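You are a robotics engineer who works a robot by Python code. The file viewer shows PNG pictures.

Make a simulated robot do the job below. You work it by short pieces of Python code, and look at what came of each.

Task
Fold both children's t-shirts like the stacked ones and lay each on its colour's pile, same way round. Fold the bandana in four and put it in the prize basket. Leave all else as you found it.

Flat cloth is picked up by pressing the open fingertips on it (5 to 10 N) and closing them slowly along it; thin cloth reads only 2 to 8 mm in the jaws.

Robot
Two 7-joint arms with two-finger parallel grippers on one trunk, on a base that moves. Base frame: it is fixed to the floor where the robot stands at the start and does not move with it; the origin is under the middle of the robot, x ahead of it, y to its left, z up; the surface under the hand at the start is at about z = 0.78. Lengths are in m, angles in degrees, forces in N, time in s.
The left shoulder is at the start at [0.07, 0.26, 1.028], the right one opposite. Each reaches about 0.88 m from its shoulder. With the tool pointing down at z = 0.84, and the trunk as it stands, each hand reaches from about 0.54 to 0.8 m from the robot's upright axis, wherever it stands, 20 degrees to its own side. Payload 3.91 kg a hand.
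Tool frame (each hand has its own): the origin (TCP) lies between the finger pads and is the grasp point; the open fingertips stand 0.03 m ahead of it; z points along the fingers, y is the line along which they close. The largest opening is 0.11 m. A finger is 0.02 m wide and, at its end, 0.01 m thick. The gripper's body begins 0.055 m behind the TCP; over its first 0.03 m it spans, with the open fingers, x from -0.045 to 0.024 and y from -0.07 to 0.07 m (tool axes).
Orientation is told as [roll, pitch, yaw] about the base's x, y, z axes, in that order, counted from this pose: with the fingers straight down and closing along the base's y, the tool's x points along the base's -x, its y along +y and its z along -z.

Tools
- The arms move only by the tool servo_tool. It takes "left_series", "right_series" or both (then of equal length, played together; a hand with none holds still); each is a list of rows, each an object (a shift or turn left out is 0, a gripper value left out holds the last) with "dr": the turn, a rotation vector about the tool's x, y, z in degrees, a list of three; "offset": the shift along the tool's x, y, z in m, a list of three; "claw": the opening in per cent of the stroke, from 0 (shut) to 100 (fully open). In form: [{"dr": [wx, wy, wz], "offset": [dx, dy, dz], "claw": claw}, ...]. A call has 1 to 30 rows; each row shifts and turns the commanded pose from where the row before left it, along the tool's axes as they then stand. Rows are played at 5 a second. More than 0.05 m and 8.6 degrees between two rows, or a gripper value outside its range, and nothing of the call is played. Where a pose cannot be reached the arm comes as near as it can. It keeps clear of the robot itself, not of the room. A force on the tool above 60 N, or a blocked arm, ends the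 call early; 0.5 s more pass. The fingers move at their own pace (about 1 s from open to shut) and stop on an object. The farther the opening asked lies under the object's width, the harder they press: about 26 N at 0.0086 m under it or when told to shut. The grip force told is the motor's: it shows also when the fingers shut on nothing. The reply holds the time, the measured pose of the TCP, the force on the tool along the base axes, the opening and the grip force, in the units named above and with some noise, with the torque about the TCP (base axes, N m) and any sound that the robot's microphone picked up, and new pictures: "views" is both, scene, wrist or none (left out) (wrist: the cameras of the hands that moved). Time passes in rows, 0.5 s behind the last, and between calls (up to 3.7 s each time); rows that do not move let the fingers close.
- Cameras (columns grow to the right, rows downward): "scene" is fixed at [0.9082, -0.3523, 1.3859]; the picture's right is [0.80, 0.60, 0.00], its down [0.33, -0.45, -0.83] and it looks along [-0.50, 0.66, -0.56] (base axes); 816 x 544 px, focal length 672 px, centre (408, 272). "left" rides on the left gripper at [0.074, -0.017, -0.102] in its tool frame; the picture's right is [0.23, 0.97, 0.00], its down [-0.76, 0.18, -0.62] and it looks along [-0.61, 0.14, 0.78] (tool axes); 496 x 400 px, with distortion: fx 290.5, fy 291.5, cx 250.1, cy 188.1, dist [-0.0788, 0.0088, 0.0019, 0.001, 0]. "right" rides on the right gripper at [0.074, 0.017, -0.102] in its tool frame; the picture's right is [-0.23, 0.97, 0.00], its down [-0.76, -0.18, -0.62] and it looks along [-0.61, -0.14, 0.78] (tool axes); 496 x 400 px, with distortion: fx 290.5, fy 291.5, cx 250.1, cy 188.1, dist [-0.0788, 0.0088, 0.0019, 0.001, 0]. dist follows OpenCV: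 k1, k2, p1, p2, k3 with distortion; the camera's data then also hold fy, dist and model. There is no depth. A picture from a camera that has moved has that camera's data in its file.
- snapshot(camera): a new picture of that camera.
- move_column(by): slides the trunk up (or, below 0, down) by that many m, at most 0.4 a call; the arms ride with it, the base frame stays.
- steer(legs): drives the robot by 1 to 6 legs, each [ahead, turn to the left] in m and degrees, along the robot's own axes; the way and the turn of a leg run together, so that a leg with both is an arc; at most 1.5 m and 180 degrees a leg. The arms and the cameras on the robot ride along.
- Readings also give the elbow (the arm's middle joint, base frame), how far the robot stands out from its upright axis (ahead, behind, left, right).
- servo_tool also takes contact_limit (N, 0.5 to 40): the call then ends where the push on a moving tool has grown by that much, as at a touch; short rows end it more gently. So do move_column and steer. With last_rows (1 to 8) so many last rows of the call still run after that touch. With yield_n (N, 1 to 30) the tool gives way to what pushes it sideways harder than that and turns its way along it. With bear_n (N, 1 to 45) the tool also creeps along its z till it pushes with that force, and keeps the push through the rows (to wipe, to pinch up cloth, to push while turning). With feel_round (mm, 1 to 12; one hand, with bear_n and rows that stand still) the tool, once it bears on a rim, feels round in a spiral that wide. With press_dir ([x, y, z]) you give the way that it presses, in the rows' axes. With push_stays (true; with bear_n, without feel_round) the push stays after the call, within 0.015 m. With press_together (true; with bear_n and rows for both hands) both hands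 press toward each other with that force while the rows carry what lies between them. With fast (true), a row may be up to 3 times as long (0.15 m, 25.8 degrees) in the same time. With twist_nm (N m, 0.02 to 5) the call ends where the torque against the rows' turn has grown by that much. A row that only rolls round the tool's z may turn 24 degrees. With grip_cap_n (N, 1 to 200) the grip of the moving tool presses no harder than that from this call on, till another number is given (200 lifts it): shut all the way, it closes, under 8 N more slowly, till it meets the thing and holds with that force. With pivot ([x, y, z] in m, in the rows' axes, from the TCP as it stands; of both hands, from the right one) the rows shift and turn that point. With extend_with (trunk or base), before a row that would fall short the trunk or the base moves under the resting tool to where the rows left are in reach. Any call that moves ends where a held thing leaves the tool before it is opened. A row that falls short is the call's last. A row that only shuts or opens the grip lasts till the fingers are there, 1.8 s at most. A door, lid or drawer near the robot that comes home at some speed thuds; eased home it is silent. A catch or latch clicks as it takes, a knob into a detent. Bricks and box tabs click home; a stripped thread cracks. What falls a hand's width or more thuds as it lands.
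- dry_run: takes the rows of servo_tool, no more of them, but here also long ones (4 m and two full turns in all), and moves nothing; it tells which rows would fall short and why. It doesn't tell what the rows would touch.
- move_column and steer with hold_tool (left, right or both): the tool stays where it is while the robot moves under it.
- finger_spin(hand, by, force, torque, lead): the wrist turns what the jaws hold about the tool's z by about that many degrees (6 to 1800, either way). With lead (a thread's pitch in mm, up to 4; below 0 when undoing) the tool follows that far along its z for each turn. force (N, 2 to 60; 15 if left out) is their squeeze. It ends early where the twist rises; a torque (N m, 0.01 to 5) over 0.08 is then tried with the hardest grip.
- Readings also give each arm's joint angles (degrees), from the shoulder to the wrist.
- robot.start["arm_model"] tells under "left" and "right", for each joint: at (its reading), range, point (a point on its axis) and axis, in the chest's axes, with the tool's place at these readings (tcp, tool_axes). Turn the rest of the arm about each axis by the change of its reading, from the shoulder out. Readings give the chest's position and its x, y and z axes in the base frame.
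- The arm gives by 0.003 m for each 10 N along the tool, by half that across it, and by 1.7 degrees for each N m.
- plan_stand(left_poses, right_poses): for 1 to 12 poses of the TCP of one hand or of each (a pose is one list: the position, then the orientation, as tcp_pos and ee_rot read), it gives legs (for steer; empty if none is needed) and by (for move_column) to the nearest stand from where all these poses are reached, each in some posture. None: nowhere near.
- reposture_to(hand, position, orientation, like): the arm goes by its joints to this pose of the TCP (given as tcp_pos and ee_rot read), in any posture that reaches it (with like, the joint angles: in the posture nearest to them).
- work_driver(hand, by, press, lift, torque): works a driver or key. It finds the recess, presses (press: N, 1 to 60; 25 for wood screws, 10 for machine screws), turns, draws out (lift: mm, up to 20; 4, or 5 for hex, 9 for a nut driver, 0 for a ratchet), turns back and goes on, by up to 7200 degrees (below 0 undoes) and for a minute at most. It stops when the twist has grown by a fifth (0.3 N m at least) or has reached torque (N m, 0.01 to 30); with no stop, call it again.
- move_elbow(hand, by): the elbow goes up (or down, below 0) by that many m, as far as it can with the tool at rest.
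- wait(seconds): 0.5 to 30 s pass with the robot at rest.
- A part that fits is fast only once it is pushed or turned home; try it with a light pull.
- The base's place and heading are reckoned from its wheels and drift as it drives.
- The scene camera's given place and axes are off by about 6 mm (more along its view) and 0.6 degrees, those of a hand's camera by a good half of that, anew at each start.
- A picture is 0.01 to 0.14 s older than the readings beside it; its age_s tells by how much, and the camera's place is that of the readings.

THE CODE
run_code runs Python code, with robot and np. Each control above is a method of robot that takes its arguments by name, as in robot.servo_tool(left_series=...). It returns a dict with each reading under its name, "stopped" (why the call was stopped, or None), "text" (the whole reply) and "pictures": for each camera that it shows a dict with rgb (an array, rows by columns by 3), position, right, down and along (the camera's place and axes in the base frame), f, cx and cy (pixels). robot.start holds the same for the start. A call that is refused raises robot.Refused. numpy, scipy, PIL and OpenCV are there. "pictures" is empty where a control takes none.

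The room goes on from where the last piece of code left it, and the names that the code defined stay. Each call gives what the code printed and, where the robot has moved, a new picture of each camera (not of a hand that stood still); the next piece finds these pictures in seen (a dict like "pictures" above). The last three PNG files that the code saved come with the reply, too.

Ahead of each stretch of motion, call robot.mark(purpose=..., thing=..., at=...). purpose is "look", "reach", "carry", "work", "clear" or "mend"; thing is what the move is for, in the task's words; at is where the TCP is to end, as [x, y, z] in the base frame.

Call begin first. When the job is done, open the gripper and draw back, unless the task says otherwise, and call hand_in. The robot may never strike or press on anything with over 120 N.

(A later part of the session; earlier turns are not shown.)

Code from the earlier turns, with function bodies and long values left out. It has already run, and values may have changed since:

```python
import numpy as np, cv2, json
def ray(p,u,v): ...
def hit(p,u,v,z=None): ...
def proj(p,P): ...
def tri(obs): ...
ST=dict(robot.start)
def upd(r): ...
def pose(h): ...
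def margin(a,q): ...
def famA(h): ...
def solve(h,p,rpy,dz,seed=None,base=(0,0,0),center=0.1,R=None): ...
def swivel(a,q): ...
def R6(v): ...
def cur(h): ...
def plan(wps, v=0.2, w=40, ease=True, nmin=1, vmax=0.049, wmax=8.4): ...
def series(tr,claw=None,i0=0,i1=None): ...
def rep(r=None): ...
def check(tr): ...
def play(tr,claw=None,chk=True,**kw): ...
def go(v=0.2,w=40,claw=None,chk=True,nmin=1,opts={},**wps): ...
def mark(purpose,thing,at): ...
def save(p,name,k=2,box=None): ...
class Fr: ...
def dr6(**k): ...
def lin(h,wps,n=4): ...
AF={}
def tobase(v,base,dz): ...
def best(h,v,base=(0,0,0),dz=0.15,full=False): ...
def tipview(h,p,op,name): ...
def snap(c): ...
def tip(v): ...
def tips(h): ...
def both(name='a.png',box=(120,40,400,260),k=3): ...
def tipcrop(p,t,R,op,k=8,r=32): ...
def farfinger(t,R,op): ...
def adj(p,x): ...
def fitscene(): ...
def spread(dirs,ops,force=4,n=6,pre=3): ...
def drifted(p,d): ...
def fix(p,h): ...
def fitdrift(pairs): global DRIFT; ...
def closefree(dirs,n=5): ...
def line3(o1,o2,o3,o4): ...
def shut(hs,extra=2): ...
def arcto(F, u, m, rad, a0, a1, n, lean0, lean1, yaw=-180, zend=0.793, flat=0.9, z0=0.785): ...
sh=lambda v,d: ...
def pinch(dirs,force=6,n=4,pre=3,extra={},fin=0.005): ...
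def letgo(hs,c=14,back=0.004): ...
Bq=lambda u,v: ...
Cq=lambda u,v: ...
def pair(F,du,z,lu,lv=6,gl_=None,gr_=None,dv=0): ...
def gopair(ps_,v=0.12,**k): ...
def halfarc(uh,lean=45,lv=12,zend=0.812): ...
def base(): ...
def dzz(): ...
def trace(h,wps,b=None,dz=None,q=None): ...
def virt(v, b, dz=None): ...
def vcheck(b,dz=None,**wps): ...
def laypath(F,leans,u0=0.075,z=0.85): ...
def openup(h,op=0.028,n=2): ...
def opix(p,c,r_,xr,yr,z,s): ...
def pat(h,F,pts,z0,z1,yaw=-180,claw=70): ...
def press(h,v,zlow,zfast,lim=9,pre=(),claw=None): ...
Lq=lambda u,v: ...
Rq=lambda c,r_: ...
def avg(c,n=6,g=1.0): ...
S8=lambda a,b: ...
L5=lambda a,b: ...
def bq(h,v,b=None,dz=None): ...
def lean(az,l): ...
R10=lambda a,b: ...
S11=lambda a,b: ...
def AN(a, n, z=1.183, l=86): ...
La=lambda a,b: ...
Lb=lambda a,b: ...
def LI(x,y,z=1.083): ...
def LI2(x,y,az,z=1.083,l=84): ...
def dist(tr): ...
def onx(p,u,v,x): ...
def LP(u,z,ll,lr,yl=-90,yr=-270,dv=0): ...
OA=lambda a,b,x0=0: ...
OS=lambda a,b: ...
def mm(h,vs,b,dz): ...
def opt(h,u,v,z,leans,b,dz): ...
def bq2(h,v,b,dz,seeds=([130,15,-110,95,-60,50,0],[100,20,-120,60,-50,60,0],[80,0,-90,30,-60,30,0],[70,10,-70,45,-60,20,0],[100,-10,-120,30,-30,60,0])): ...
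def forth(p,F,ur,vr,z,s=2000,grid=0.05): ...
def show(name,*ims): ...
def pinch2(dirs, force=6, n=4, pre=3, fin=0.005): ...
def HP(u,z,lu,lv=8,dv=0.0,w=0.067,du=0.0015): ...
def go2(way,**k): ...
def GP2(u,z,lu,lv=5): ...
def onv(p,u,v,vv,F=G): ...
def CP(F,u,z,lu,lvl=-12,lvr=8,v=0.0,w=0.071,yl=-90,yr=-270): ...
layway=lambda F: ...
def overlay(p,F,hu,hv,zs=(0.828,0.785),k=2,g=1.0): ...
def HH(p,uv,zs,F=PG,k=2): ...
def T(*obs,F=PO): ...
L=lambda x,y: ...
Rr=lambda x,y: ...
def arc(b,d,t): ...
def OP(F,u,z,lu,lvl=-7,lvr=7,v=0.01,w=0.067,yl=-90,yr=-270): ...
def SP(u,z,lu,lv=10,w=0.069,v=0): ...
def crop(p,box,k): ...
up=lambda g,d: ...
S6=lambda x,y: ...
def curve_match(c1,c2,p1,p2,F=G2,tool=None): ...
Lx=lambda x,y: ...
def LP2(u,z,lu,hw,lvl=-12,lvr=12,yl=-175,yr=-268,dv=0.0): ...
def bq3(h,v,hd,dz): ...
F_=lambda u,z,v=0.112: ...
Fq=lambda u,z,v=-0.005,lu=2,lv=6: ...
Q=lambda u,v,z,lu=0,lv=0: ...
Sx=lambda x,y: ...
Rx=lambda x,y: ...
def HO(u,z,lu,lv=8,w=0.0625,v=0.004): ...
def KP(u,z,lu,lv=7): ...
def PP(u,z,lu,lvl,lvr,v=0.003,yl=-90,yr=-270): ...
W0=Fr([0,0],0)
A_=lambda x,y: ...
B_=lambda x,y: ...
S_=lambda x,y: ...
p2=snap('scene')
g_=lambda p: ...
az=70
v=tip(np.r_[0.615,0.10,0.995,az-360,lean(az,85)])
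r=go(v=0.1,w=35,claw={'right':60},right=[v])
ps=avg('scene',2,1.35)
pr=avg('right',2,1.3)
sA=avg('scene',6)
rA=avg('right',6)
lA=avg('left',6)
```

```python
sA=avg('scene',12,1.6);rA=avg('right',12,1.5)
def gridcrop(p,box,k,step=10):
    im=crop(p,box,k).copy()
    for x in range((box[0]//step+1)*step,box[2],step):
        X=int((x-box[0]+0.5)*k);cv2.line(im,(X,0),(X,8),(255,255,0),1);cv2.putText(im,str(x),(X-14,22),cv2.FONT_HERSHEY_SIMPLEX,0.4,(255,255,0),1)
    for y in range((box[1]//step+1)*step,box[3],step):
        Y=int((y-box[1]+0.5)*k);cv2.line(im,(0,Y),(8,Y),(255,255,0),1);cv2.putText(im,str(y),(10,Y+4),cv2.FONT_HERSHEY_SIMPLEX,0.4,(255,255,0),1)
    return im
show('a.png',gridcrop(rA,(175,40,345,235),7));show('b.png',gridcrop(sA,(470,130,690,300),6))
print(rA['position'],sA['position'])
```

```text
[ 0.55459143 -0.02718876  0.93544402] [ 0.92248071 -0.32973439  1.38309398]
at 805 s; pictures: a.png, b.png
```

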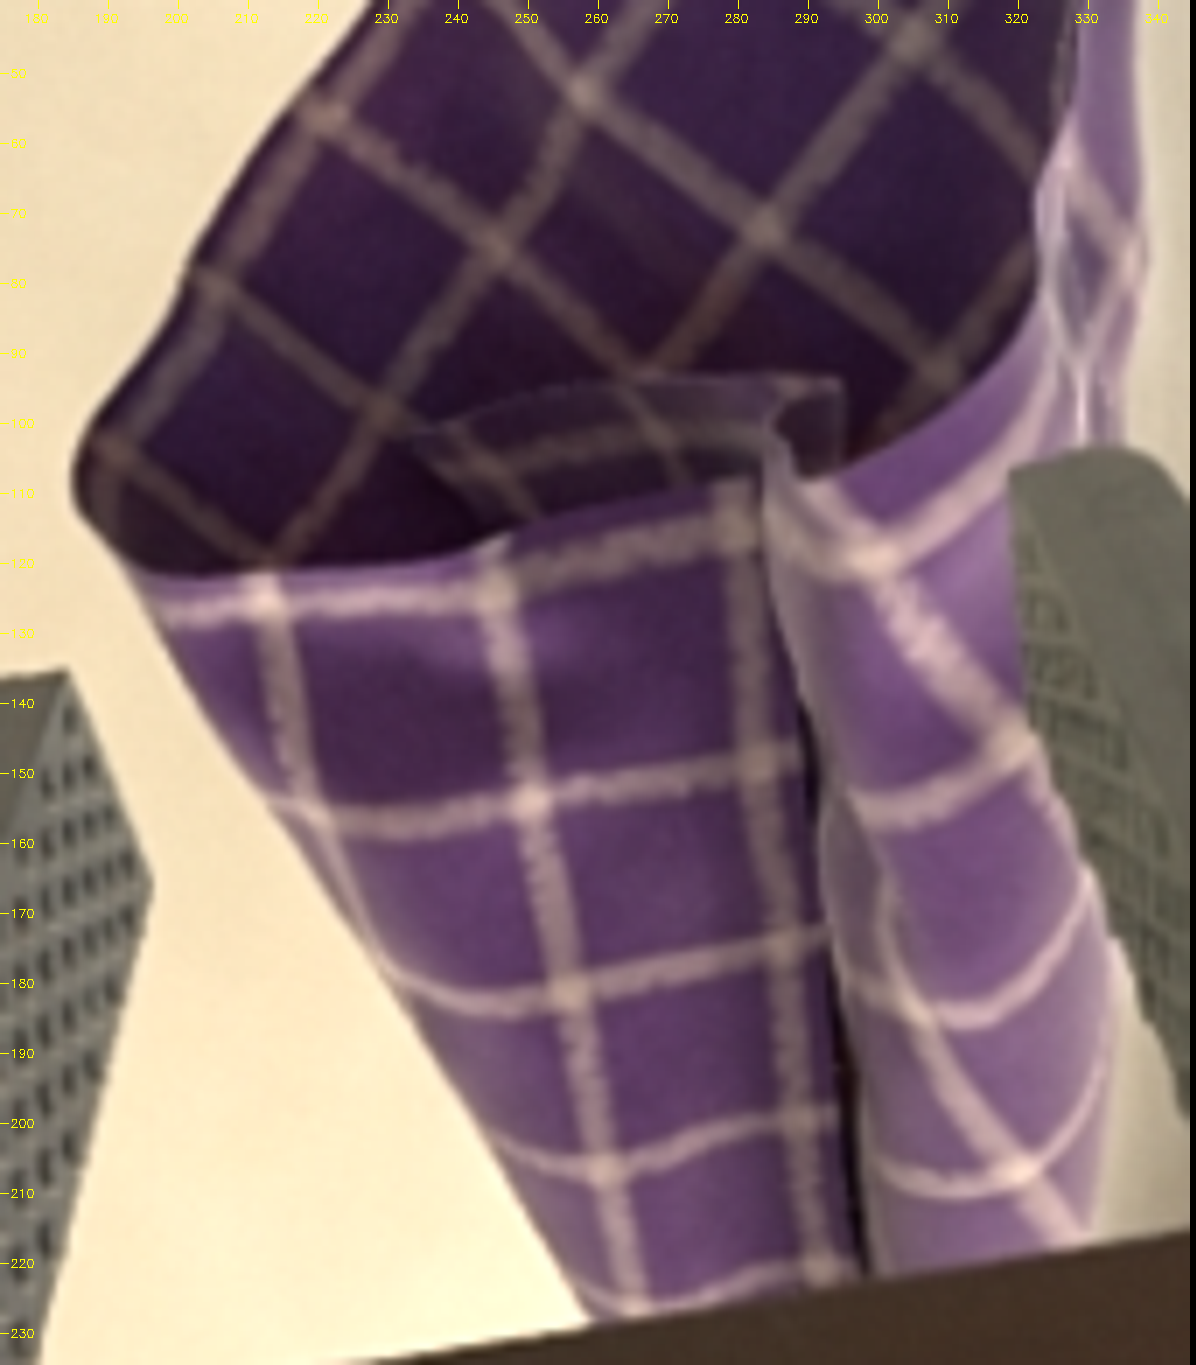

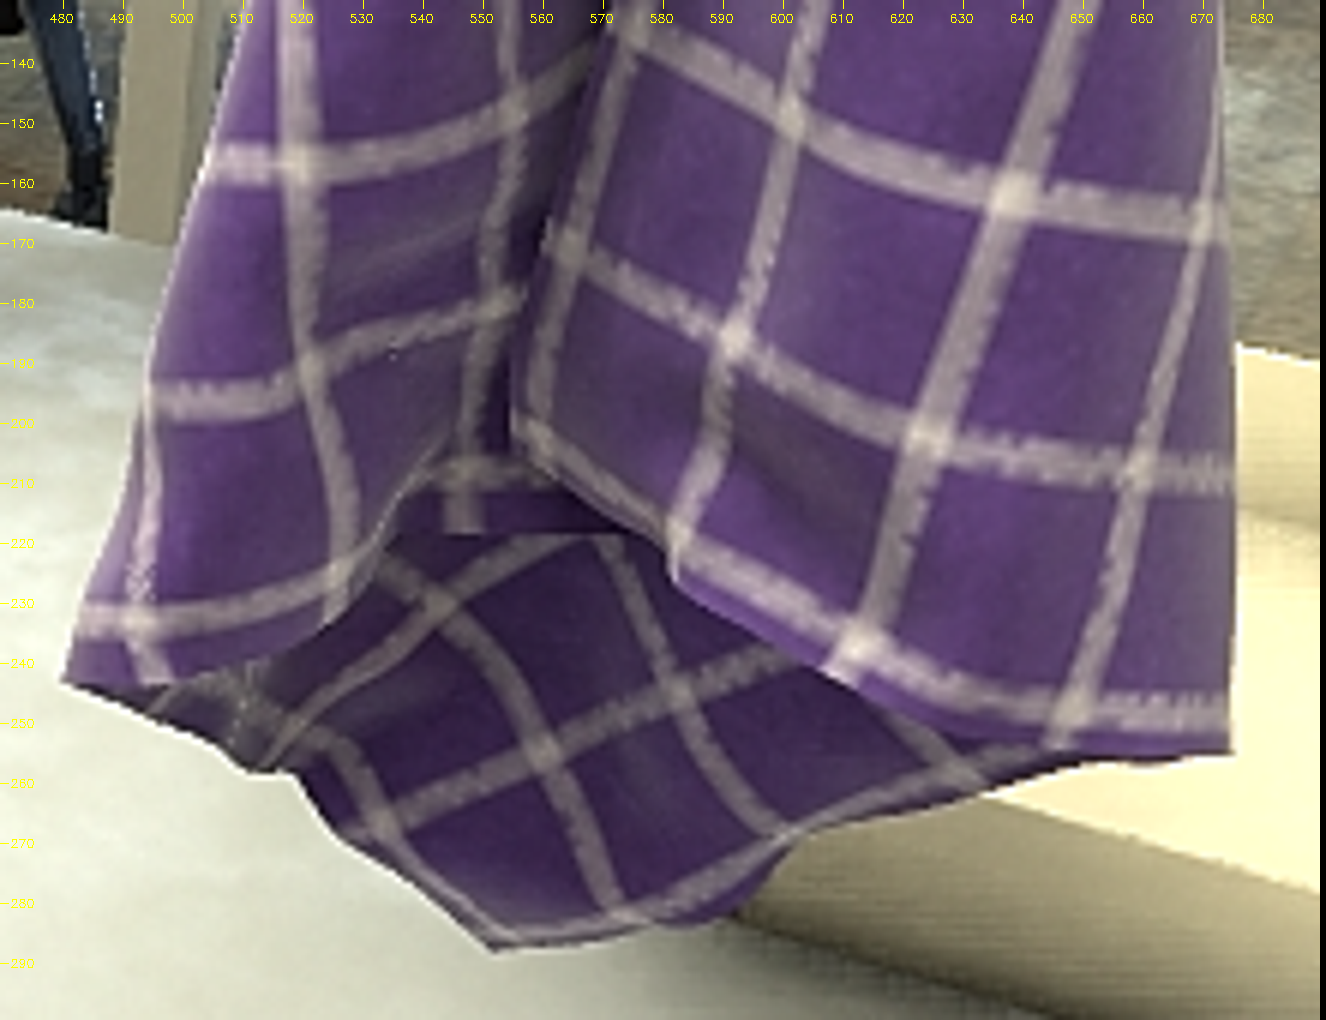

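```python
pairs={'a0':((558,202),(280,115)),'a1':((582,222),(246,123)),'a2':((613,237),(212,125)),'a3':((648,249),(191,105)),
'b0':((564,171),(283,149)),'b1':((592,187),(250,154)),'b2':((624,204),(219,156)),
'c0':((568,136),(286,175)),'c1':((601,149),(256,181)),
'e1':((547,208),(270,101)),'e2':((527,225),(300,119)),'e3':((493,234),(326,88)),'f2':((522,191),(321,146)),'C1':((555,203),(283,108))}
PT={}
for k,(a,b) in pairs.items():
    X,e=tri([(sA,*a),(rA,*b)]);PT[k]=X;print(k,X.round(3),np.round(e,4))
for a,b in [('a0','a1'),('a1','a2'),('a2','a3'),('a0','b0'),('b0','c0'),('a1','b1'),('e1','e2'),('e2','e3'),('e2','f2')]: print(a,b,np.linalg.norm(PT[a]-PT[b]).round(3))
print(tips('right'),pose('right')[1].round(2))
```

```text
a0 [0.657 0.259 1.048] [0.001 0.001]
a1 [0.692 0.242 1.046] [0.0009 0.0009]
a2 [0.73  0.236 1.044] [0.0009 0.0009]
a3 [0.761 0.257 1.028] [0.0047 0.0047]
b0 [0.66  0.255 1.087] [0.0002 0.0002]
b1 [0.696 0.243 1.086] [0.0001 0.0001]
b2 [0.733 0.235 1.083] [0.0001 0.0001]
c0 [0.66  0.254 1.123] [0.0022 0.0022]
c1 [0.698 0.244 1.125] [0.0005 0.0005]
e1 [0.655 0.251 1.035] [0.01 0.01]
e2 [0.634 0.226 1.035] [0.0084 0.0084]
e3 [0.601 0.22  1.01 ] [0.003 0.003]
f2 [0.619 0.232 1.067] [0.009 0.009]
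C1 [0.653 0.263 1.043] [0.0021 0.0021]
a0 a1 0.039
a1 a2 0.038
a2 a3 0.042
a0 b0 0.039
b0 c0 0.036
a1 b1 0.04
e1 e2 0.033
e2 e3 0.041
e2 f2 0.036
[0.6154745  0.09947371 0.99508976] [[-0.03 -0.94  0.34]
 [-0.08  0.34  0.94]
 [-1.   -0.   -0.08]]
at 805 s; pictures: none, as the robot has not moved
```

```python
def epi(p1,uv,p2,box,k,im,lab,ts=np.arange(0.55,0.85,0.01)):
    r=ray(p1,*uv)
    for t in ts:
        X=p1['position']+t*r;q=proj(p2,X);c=(int((q[0]-box[0]+.5)*k),int((q[1]-box[1]+.5)*k))
        if 0<c[0]<im.shape[1] and 0<c[1]<im.shape[0]:
            cv2.circle(im,c,2,(0,255,255),-1)
            if round(t*100)%3==0: cv2.putText(im,lab+'%d'%round(t*100),(c[0]+4,c[1]),cv2.FONT_HERSHEY_SIMPLEX,0.45,(0,255,0),1)
rB=avg('right',16,2.6);box=(200,50,345,165);im=gridcrop(rB,box,9)
for lab,uv in [('a',(547,208)),('b',(527,225)),('c',(493,234)),('d',(522,191)),('e',(572,218)),('f',(558,202))]: epi(sA,uv,rB,box,9,im,lab)
show('a.png',im);show('b.png',gridcrop(rB,box,9))
```

```text
at 805 s; pictures: a.png, b.png
```

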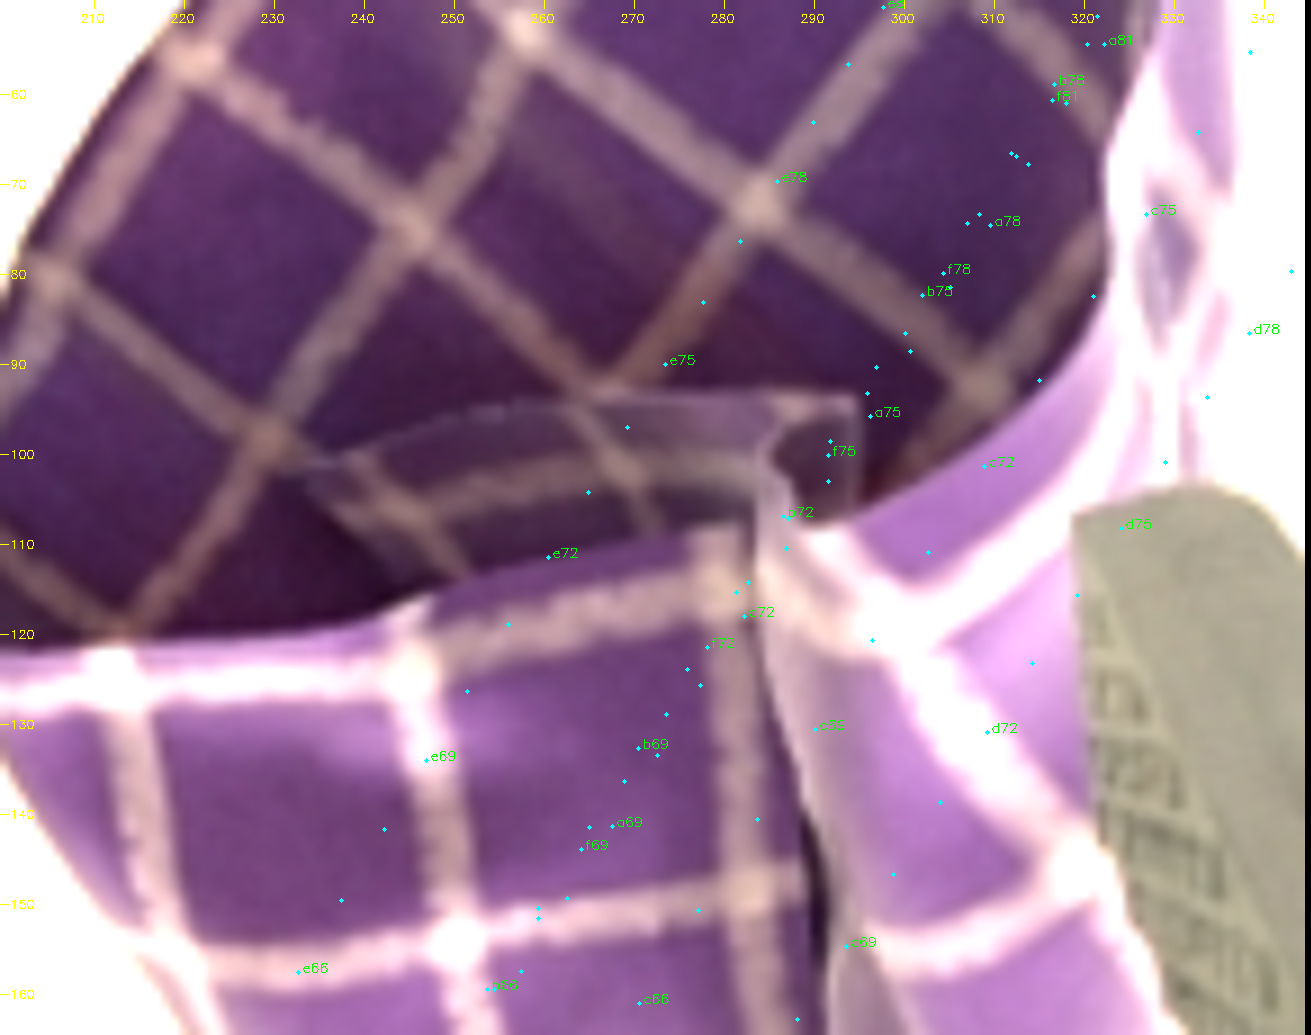

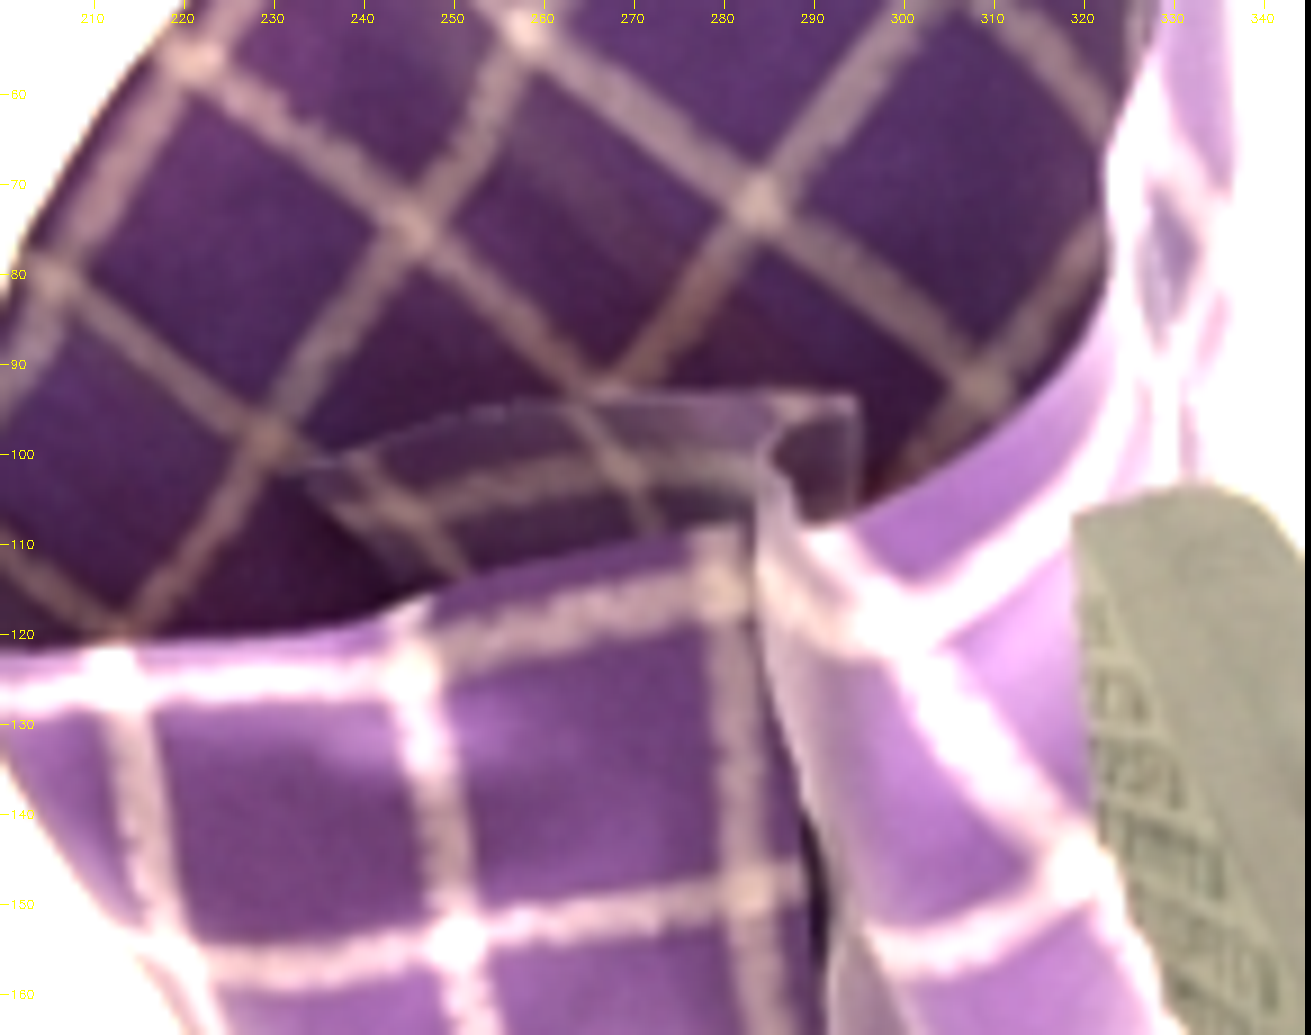

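```python
for k,(a,b) in {'e4':((493,234),(300,119)),'e3':((527,225),(285,109)),'e2':((547,208),(291,100)),'rim':((572,218),(271,94)),'rim2':((547,218),(290,93))}.items():
    X,e=tri([(sA,*a),(rA,*b)]);print(k,X.round(3),np.round(e,4))
for uv in [(270,101),(244,106),(233,102)]:
    r=ray(rA,*uv);print(uv,[(rA['position']+t*r).round(3).tolist() for t in (0.33,0.34,0.35,0.36)])
a=AF['right']
def ik_near(h,v,q0=None,b=None,dz=None):
    b=base() if b is None else b;dz=dzz() if dz is None else dz
    p,Q=tobase(v,b,dz);q0=ST[h+'_joint angles'] if q0 is None else q0
    q,e,ea=AF[h].ik(p,Q,np.radians(q0),it=120,center=0.05,margin=1);return np.degrees(q).round().astype(int).tolist(),round(e,4),round(ea,1),round(margin(AF[h],q))
for az in (70,85,100):
  for l in (120,135,145):
    for z in (1.055,1.13):
      v=tip(np.r_[0.67,0.26,z,az-270,lean(az,l)]);print(az,l,z,ik_near('right',v))
print([ (j['range']) for j in robot.start['arm_model']['right']['joints']] if 'joints' in robot.start['arm_model']['right'] else robot.start['arm_model']['right'])
print(ST['right_elbow'] if 'right_elbow' in ST else [k for k in ST])
```

```text
e4 [0.618 0.194 1.026] [0.0009 0.0009]
e3 [0.64  0.227 1.029] [0.0001 0.0001]
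e2 [0.643 0.263 1.034] [0.0011 0.0011]
rim [0.668 0.273 1.028] [0. 0.]
rim2 [0.644 0.262 1.025] [0.0009 0.0009]
(270, 101) [[0.669, 0.267, 1.033], [0.672, 0.275, 1.036], [0.676, 0.284, 1.039], [0.679, 0.293, 1.042]]
(244, 106) [[0.695, 0.255, 1.032], [0.7, 0.264, 1.035], [0.704, 0.272, 1.038], [0.708, 0.281, 1.041]]
(233, 102) [[0.706, 0.252, 1.025], [0.71, 0.261, 1.028], [0.715, 0.269, 1.031], [0.72, 0.277, 1.033]]
70 120 1.055 ([43, 10, -82, 61, 42, 35, -27], np.float64(0.0), np.float64(0.0), 33)
70 120 1.13 ([49, 16, -84, 77, 39, 23, -30], np.float64(0.0), np.float64(0.0), 39)
70 135 1.055 ([37, -5, -56, 38, 34, 66, -33], np.float64(0.0), np.float64(0.0), 18)
70 135 1.13 ([42, 3, -73, 57, 47, 44, -25], np.float64(0.0), np.float64(0.0), 26)
70 145 1.055 ([44, -15, -37, 12, 0, 92, -62], np.float64(0.0022), np.float64(0.2), 8)
70 145 1.13 ([39, -8, -54, 42, 40, 66, -28], np.float64(0.0), np.float64(0.0), 15)
85 120 1.055 ([46, 7, -80, 48, 38, 54, -15], np.float64(0.0), np.float64(0.0), 30)
85 120 1.13 ([53, 14, -84, 66, 36, 40, -16], np.float64(0.0), np.float64(0.0), 37)
85 135 1.055 ([43, -7, -51, 26, 8, 82, -41], np.float64(0.0), np.float64(0.0), 16)
85 135 1.13 ([45, 1, -68, 47, 41, 61, -12], np.float64(0.0), np.float64(0.0), 24)
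85 145 1.055 ([48, -15, -43, 7, 0, 99, -49], np.float64(0.0208), np.float64(0.8), 5)
85 145 1.13 ([42, -8, -49, 35, 25, 79, -25], np.float64(0.0), np.float64(0.0), 15)
100 120 1.055 ([51, 0, -69, 28, 13, 80, -24], np.float64(0.0), np.float64(0.0), 23)
100 120 1.13 ([55, 8, -80, 48, 34, 63, -3], np.float64(0.0), np.float64(0.0), 31)
100 135 1.055 ([46, -4, -56, 27, 0, 88, -36], np.float64(0.0276), np.float64(1.1), 19)
100 135 1.13 ([49, -4, -58, 33, 20, 81, -15], np.float64(0.0), np.float64(0.0), 19)
100 145 1.055 ([43, -7, -50, 26, 0, 94, -36], np.float64(0.0482), np.float64(1.9), 16)
100 145 1.13 ([53, -13, -46, 13, 0, 98, -33], np.float64(0.0023), np.float64(0.2), 10)
{'at': [141.82, 1.63, -89.68, 113.31, -65.08, 47.04, -147.26], 'range': [[-66.0, 170.0], [-23.0, 147.0], [-147.0, 147.0], [2.0, 144.0], [-84.0, 84.0], [-115.0, 115.0], [-172.0, 172.0]], 'point': [[0.0699, -0.188, 0.0], [0.0699, -0.2604, 0.0], [0.14, -0.2636, 0.0892], [0.3041, -0.2402, 0.2982], [0.2679, -0.0131, 0.2543], [0.3156, 0.0177, 0.2014], [0.3156, 0.0177, 0.1464]], 'axis': [[0.0, -1.0, -0.0002], [0.7861, 0.0001, -0.6181], [0.6178, -0.0287, 0.7858], [-0.7862, -0.0057, 0.6179], [0.5726, 0.3693, 0.7319], [-0.542, 0.8404, 0.0001], [0.0001, 0.0002, -1.0]], 'slides': [False, False, False, False, False, False, False], 'tcp': [0.3156, 0.0177, 0.0114], 'tool_axes': [[-1.0, -0.0014, -0.0001], [-0.0014, 1.0, 0.0002], [0.0001, 0.0002, -1.0]]}
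[0.434, -0.369, 1.134]
at 805 s; pictures: none, as the robot has not moved
```

```python
gC=np.r_[0.672,0.255,1.065,-190,lean(80,130)]
mark('reach','bandana',tip(gC))
w1=np.r_[0.655,0.165,0.998,-215,lean(78,120)]
r=go(right=[tip(w1),up(gC,0.04)],v=0.12,w=38,claw={'right':36})
rep(r)
sA=avg('scene',8,1.5);rA=avg('right',8,1.5)
show('a.png',gridcrop(sA,(470,130,690,340),5));show('b.png',gridcrop(rA,(100,20,400,260),4,20))
```

```text
left [   0.645    0.268    1.426 -289.777   41.964  -17.692] F [-0.1, 1.3, 3.0] op 0.0015 g 26.1 q [142.7, 21.3, -114.1, 95.6, -47.0, 14.7, -122.6]
right [   0.663    0.203    1.02  -190.428   22.93   127.86 ] F [0.6, 1.1, -1.2] op 0.0399 g 0.1 q [39.9, -2.8, -66.5, 29.1, 54.1, 70.8, -4.3]
t 808.4 base [0.0632, 0.0907, 9.5] chest [0.0634, 0.0912, 1.3097] stopped None
  > right joints allow a turn about the tool's z of: [270.0, -170.0]
at 809 s; pictures: scene, right, a.png, b.png
```

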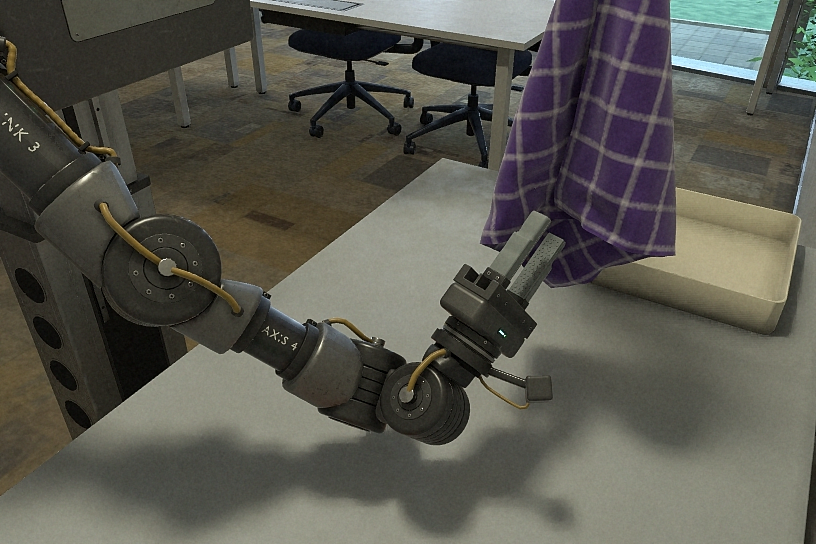

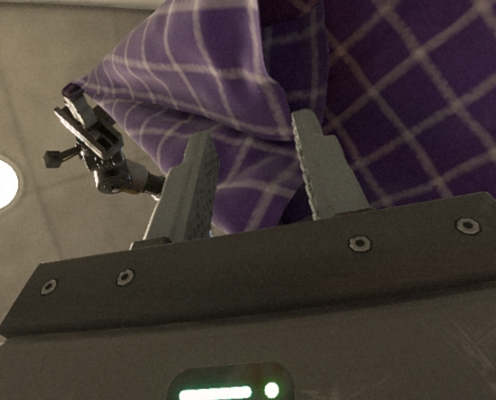

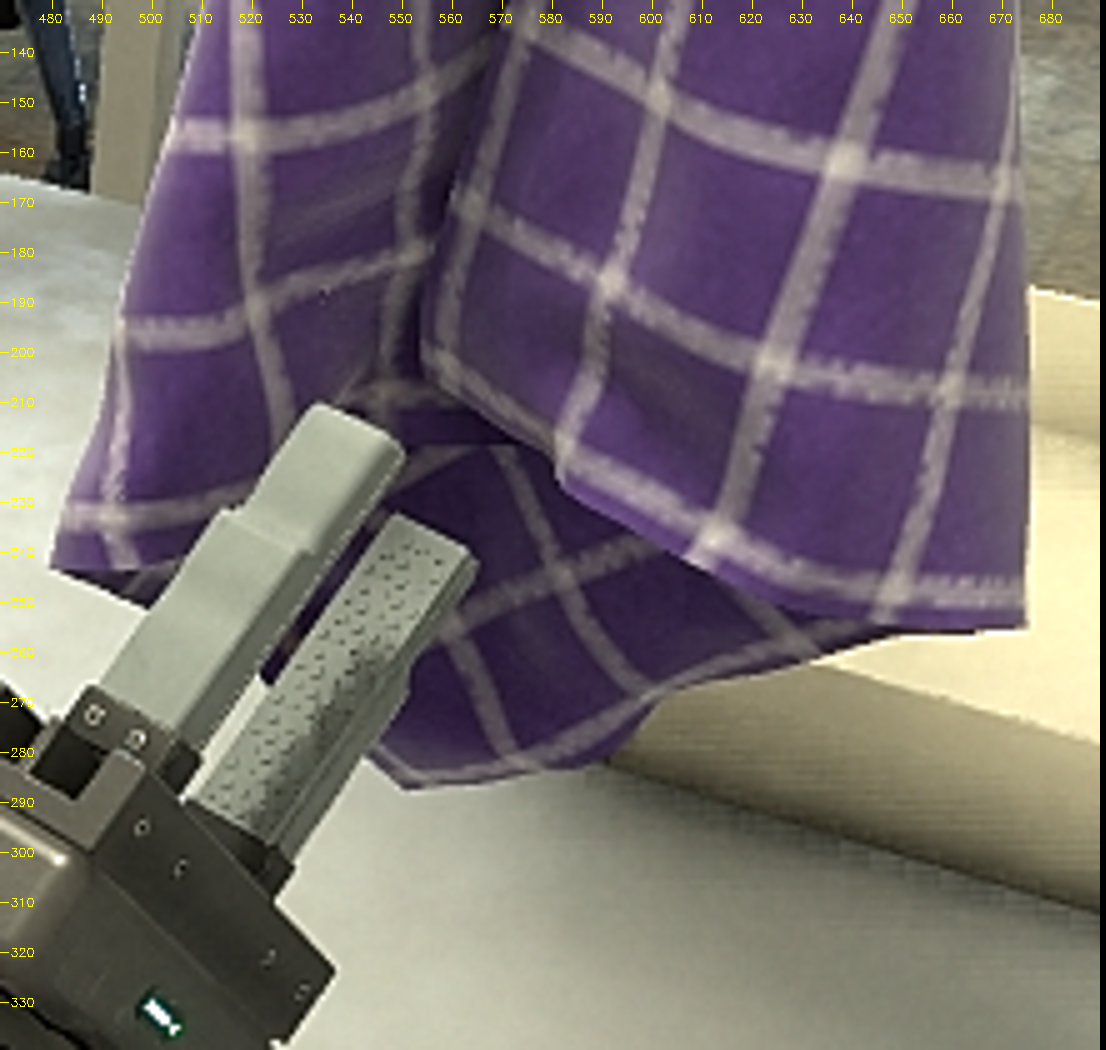

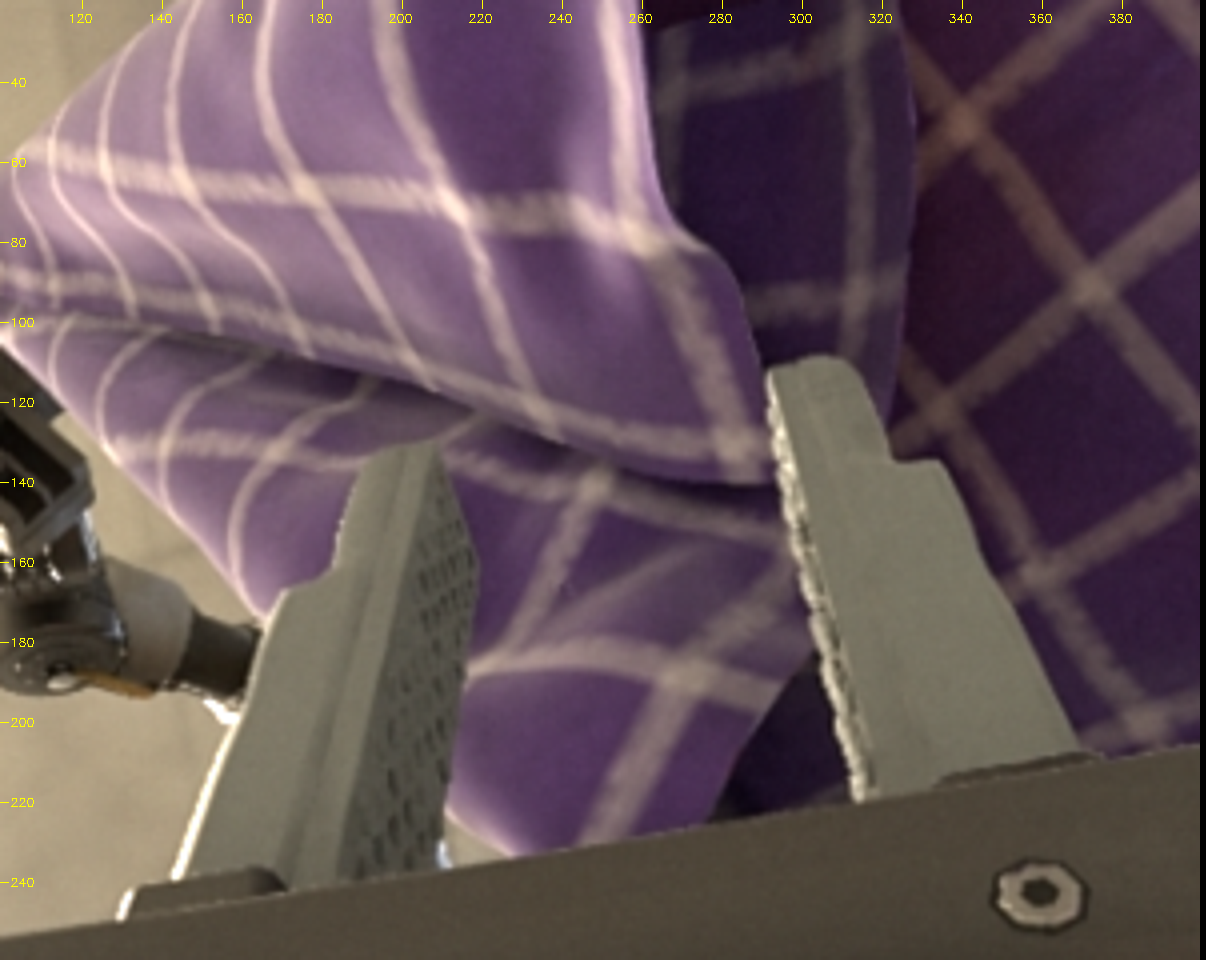

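```python
t_,R_=pose('right');tt=tips('right')
def tl(X): return (R_.T@(X-tt)).round(3)
print(R_.round(2))
for k,(a,b) in {'a0':((558,202),(281,133)),'a1':((582,222),(260,79)),'b0':((564,171),(233,122)),'b1':((592,187),(213,71)),'rim1':((582,227),(274,80)),'C1':((555,203),(293,140)),'in_rim':((572,218),(325,90)),'e3':((527,225),(270,189))}.items():
    X,e=tri([(sA,*a),(rA,*b)]);print(k,X.round(3),tl(X),np.round(e,4))
# check scene calibration on the fingertips
for s in (-1,1):
    for x in (-0.01,0.01):
        X=tt+R_[:,1]*s*0.02+R_[:,0]*x;print(s,x,X.round(3),proj(sA,X).round(1),proj(rA,X).round(1))
```

```text
[[ 0.98  0.11  0.14]
 [-0.17  0.63  0.76]
 [-0.   -0.77  0.64]]
a0 [0.656 0.26  1.048] [-0.017  0.013  0.03 ] [0.0003 0.0003]
a1 [0.693 0.241 1.046] [0.023 0.008 0.019] [0.0002 0.0002]
b0 [0.66  0.256 1.087] [-0.013 -0.018  0.052] [0.0005 0.0005]
b1 [0.696 0.244 1.085] [ 0.025 -0.02   0.047] [0.0004 0.0004]
rim1 [0.693 0.244 1.039] [0.022 0.015 0.017] [0.0001 0.0001]
C1 [0.65  0.265 1.043] [-0.023  0.02   0.03 ] [0.0002 0.0002]
in_rim [0.675 0.274 1.027] [-0.001  0.04   0.03 ] [0.0063 0.0063]
e3 [0.641 0.224 1.031] [-0.026  0.002 -0.011] [0.0008 0.0008]
-1 -0.01 [0.655 0.215 1.055] [537.  212.5] [223.8 160.5]
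-1 0.01 [0.675 0.211 1.055] [552.8 220. ] [212.9 128.4]
1 -0.01 [0.66  0.24  1.024] [549.3 230.3] [296.1 146.2]
1 0.01 [0.679 0.237 1.024] [564.6 237.8] [290.7 111.7]
at 809 s; pictures: none, as the robot has not moved
```

```python
g0=cur('right')
def tsh(v,d): v=np.array(v,float);v[:3]+=R6(v)@np.array(d);return v
mark('reach','bandana',tsh(g0,[-0.004,0.002,0.041]))
r=go(right=[tsh(g0,[-0.003,0.007,0.015]),tsh(g0,[-0.004,0.007,0.032]),tsh(g0,[-0.004,0.001,0.041])],v=0.05)
rep(r)
sA=avg('scene',8,1.5);rA=avg('right',8,1.8)
show('a.png',gridcrop(sA,(470,130,690,300),5));show('b.png',gridcrop(rA,(150,40,400,260),5,20))
```

```text
left [   0.645    0.268    1.426 -289.777   41.964  -17.692] F [0.0, 1.3, 3.0] op 0.0015 g 26.2 q [142.7, 21.3, -114.1, 95.6, -47.0, 14.7, -122.6]
right [   0.665    0.234    1.046 -190.527   23.134  127.721] F [0.5, 1.0, -1.4] op 0.0399 g 0.1 q [42.6, -4.2, -72.5, 30.6, 56.5, 63.3, -3.1]
t 810.2 base [0.0633, 0.0907, 9.5] chest [0.0634, 0.0909, 1.3097] stopped None
  > right joints allow a turn about the tool's z of: [280.0, -180.0]
at 810 s; pictures: scene, right, a.png, b.png
```

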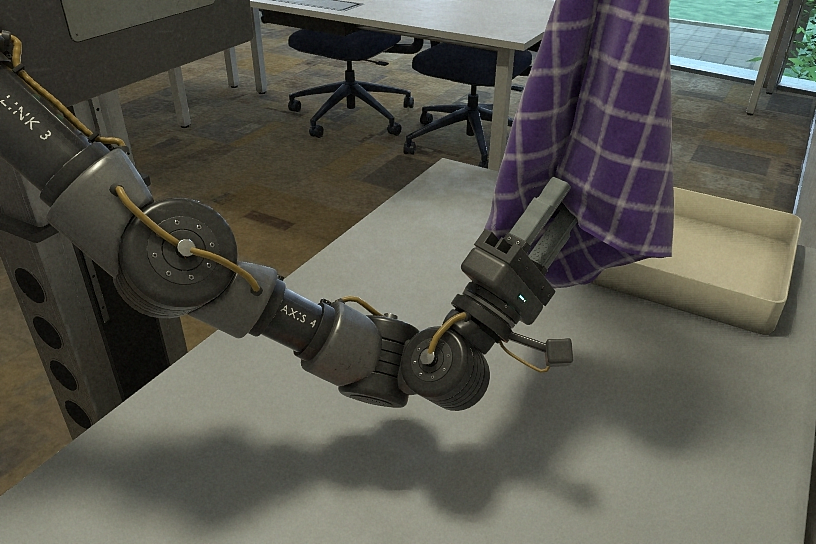

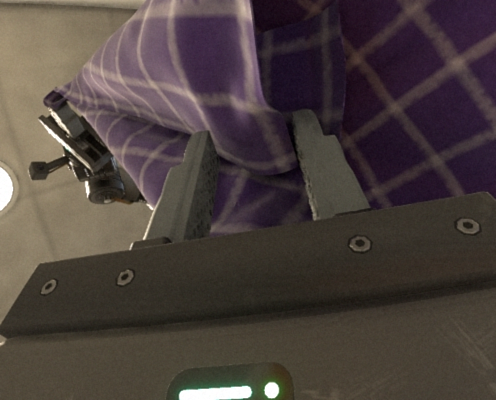

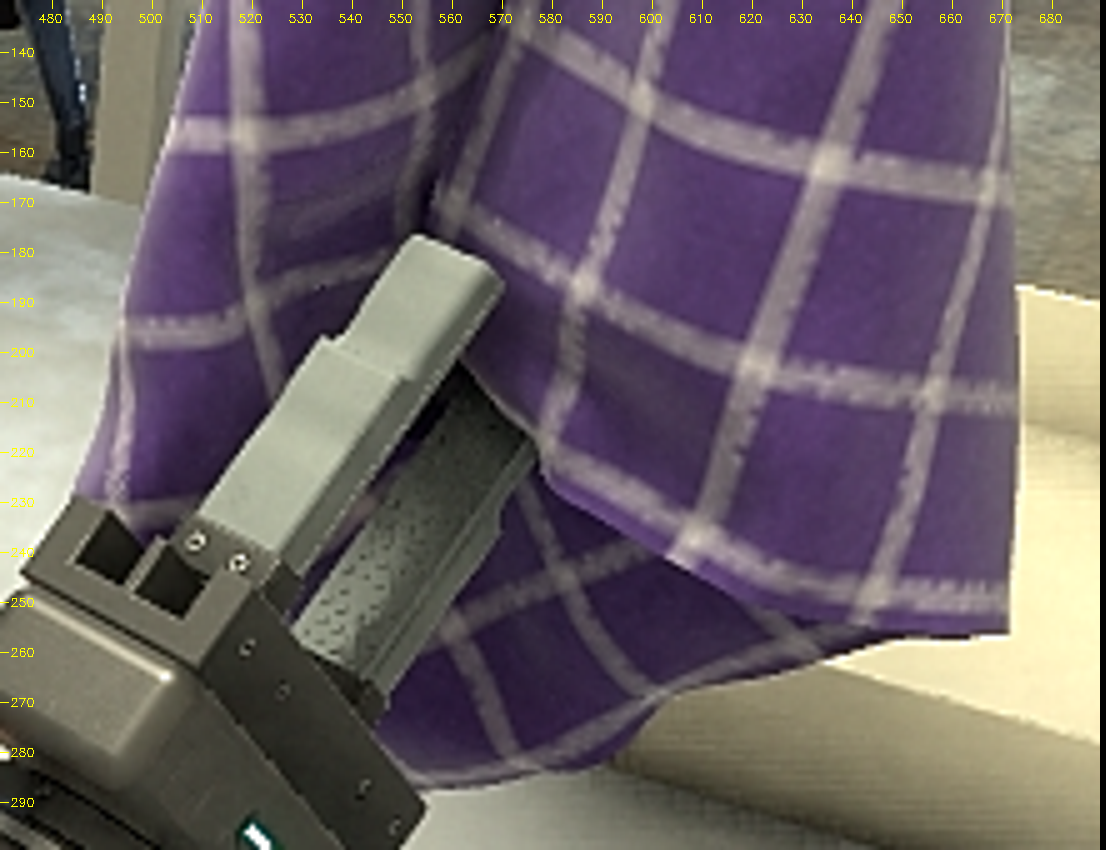

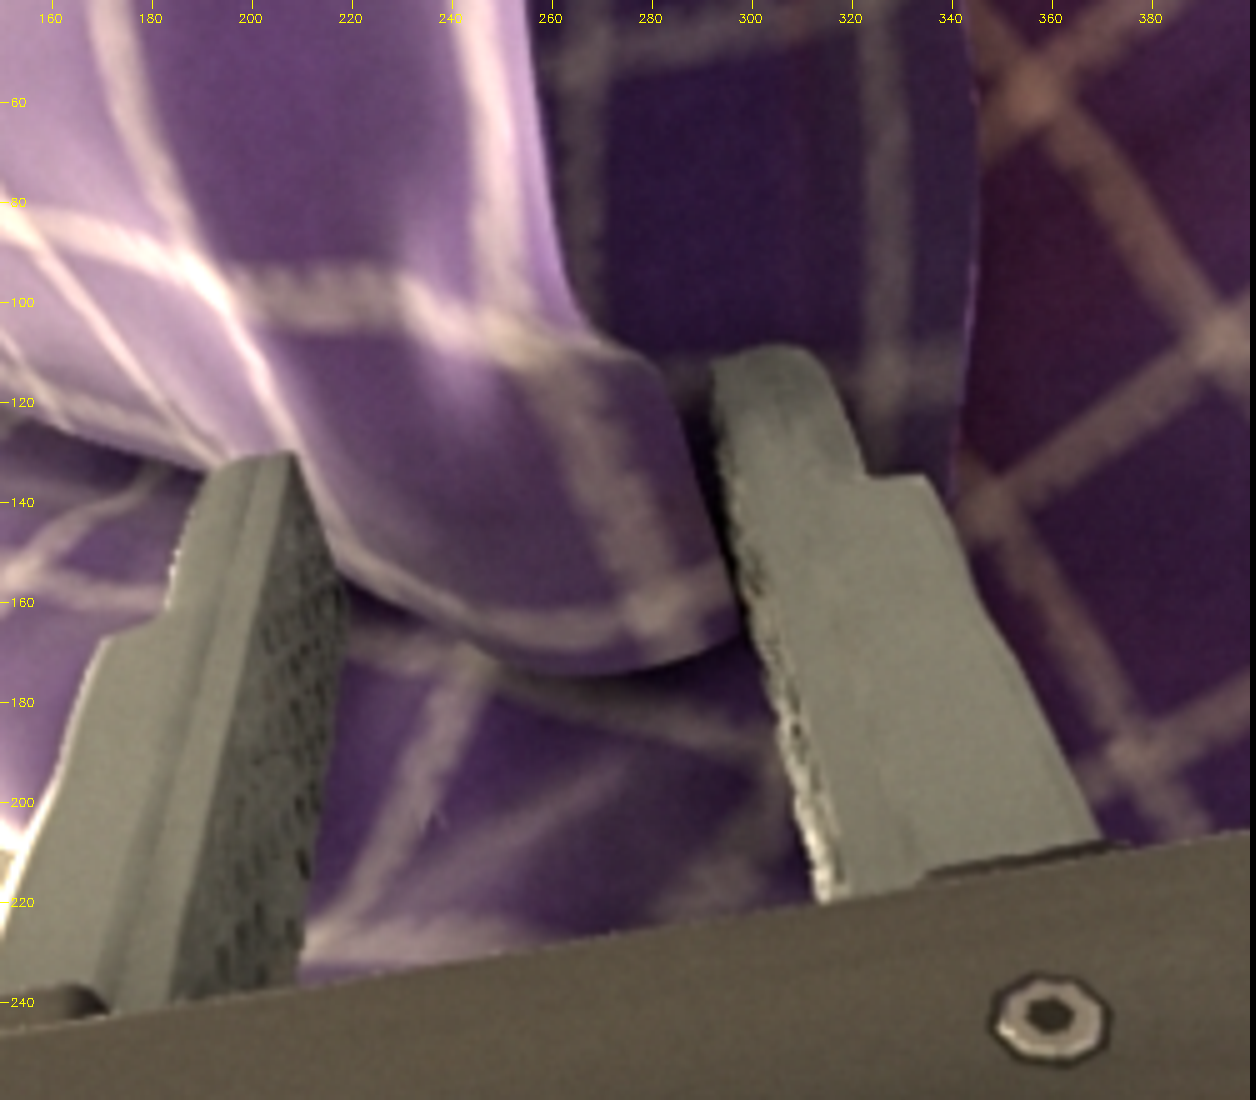

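```python
t_,R_=pose('right');tt=tips('right')
for k,(a,b) in {'a1':((578,221),(250,106)),'b1':((586,188),(193,99)),'rim1':((578,225),(268,107)),'b0':((560,171),(214,144))}.items():
    X,e=tri([(sA,*a),(rA,*b)]);print(k,X.round(3),tl(X),np.round(e,4))
curve_match([(562,202),(568,209),(575,216)],[(268,107),(280,113),(288,132),(296,156),(297,166)],lambda u,v:(sA,u,v),lambda u,v:(rA,u,v),F=W0,tool='right')
```

```text
a1 [0.691 0.237 1.048] [ 0.026  0.003 -0.023] [0.0009 0.0009]
b1 [0.692 0.238 1.085] [ 0.027 -0.025  0.002] [0.0001 0.0001]
rim1 [0.69  0.241 1.041] [ 0.024  0.01  -0.024] [0.0008 0.0008]
b0 [0.661 0.248 1.09 ] [-0.006 -0.026  0.008] [0.0026 0.0026]
(562, 202) [([296.0, 157.0], [0.657, 0.266], 1.046, [-0.013, 0.019, -0.007])]
(568, 209) [([292.0, 143.0], [0.668, 0.26], 1.044, [-0.001, 0.018, -0.011])]
(575, 216) [([285.0, 125.0], [0.68, 0.253], 1.043, [0.011, 0.016, -0.015])]
at 810 s; pictures: none, as the robot has not moved
```

```python
d_=R_@np.array([-0.002,-0.010,0.006])
mark('reach','bandana',t_+d_)
r=closefree({'right':d_},n=5)
rep(r)
sA=avg('scene',8,1.5);rA=avg('right',8,1.8)
show('a.png',gridcrop(sA,(470,130,690,300),5));show('b.png',gridcrop(rA,(150,40,400,260),5,20))
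```

```text
left [   0.645    0.268    1.426 -289.777   41.964  -17.692] F [-0.1, 1.2, 2.9] op 0.0015 g 26.5 q [142.7, 21.3, -114.1, 95.6, -47.0, 14.7, -122.6]
right [   0.663    0.233    1.057 -190.74    23.32   127.687] F [0.5, 0.8, -1.2] op 0.002 g 25.8 q [43.8, -1.7, -78.4, 35.1, 60.0, 57.0, -0.9]
t 812.9 base [0.0633, 0.0907, 9.5] chest [0.0634, 0.091, 1.3097] stopped None
  > right joints allow a turn about the tool's z of: [280.0, -180.0]
at 814 s; pictures: scene, right, a.png, b.png
```

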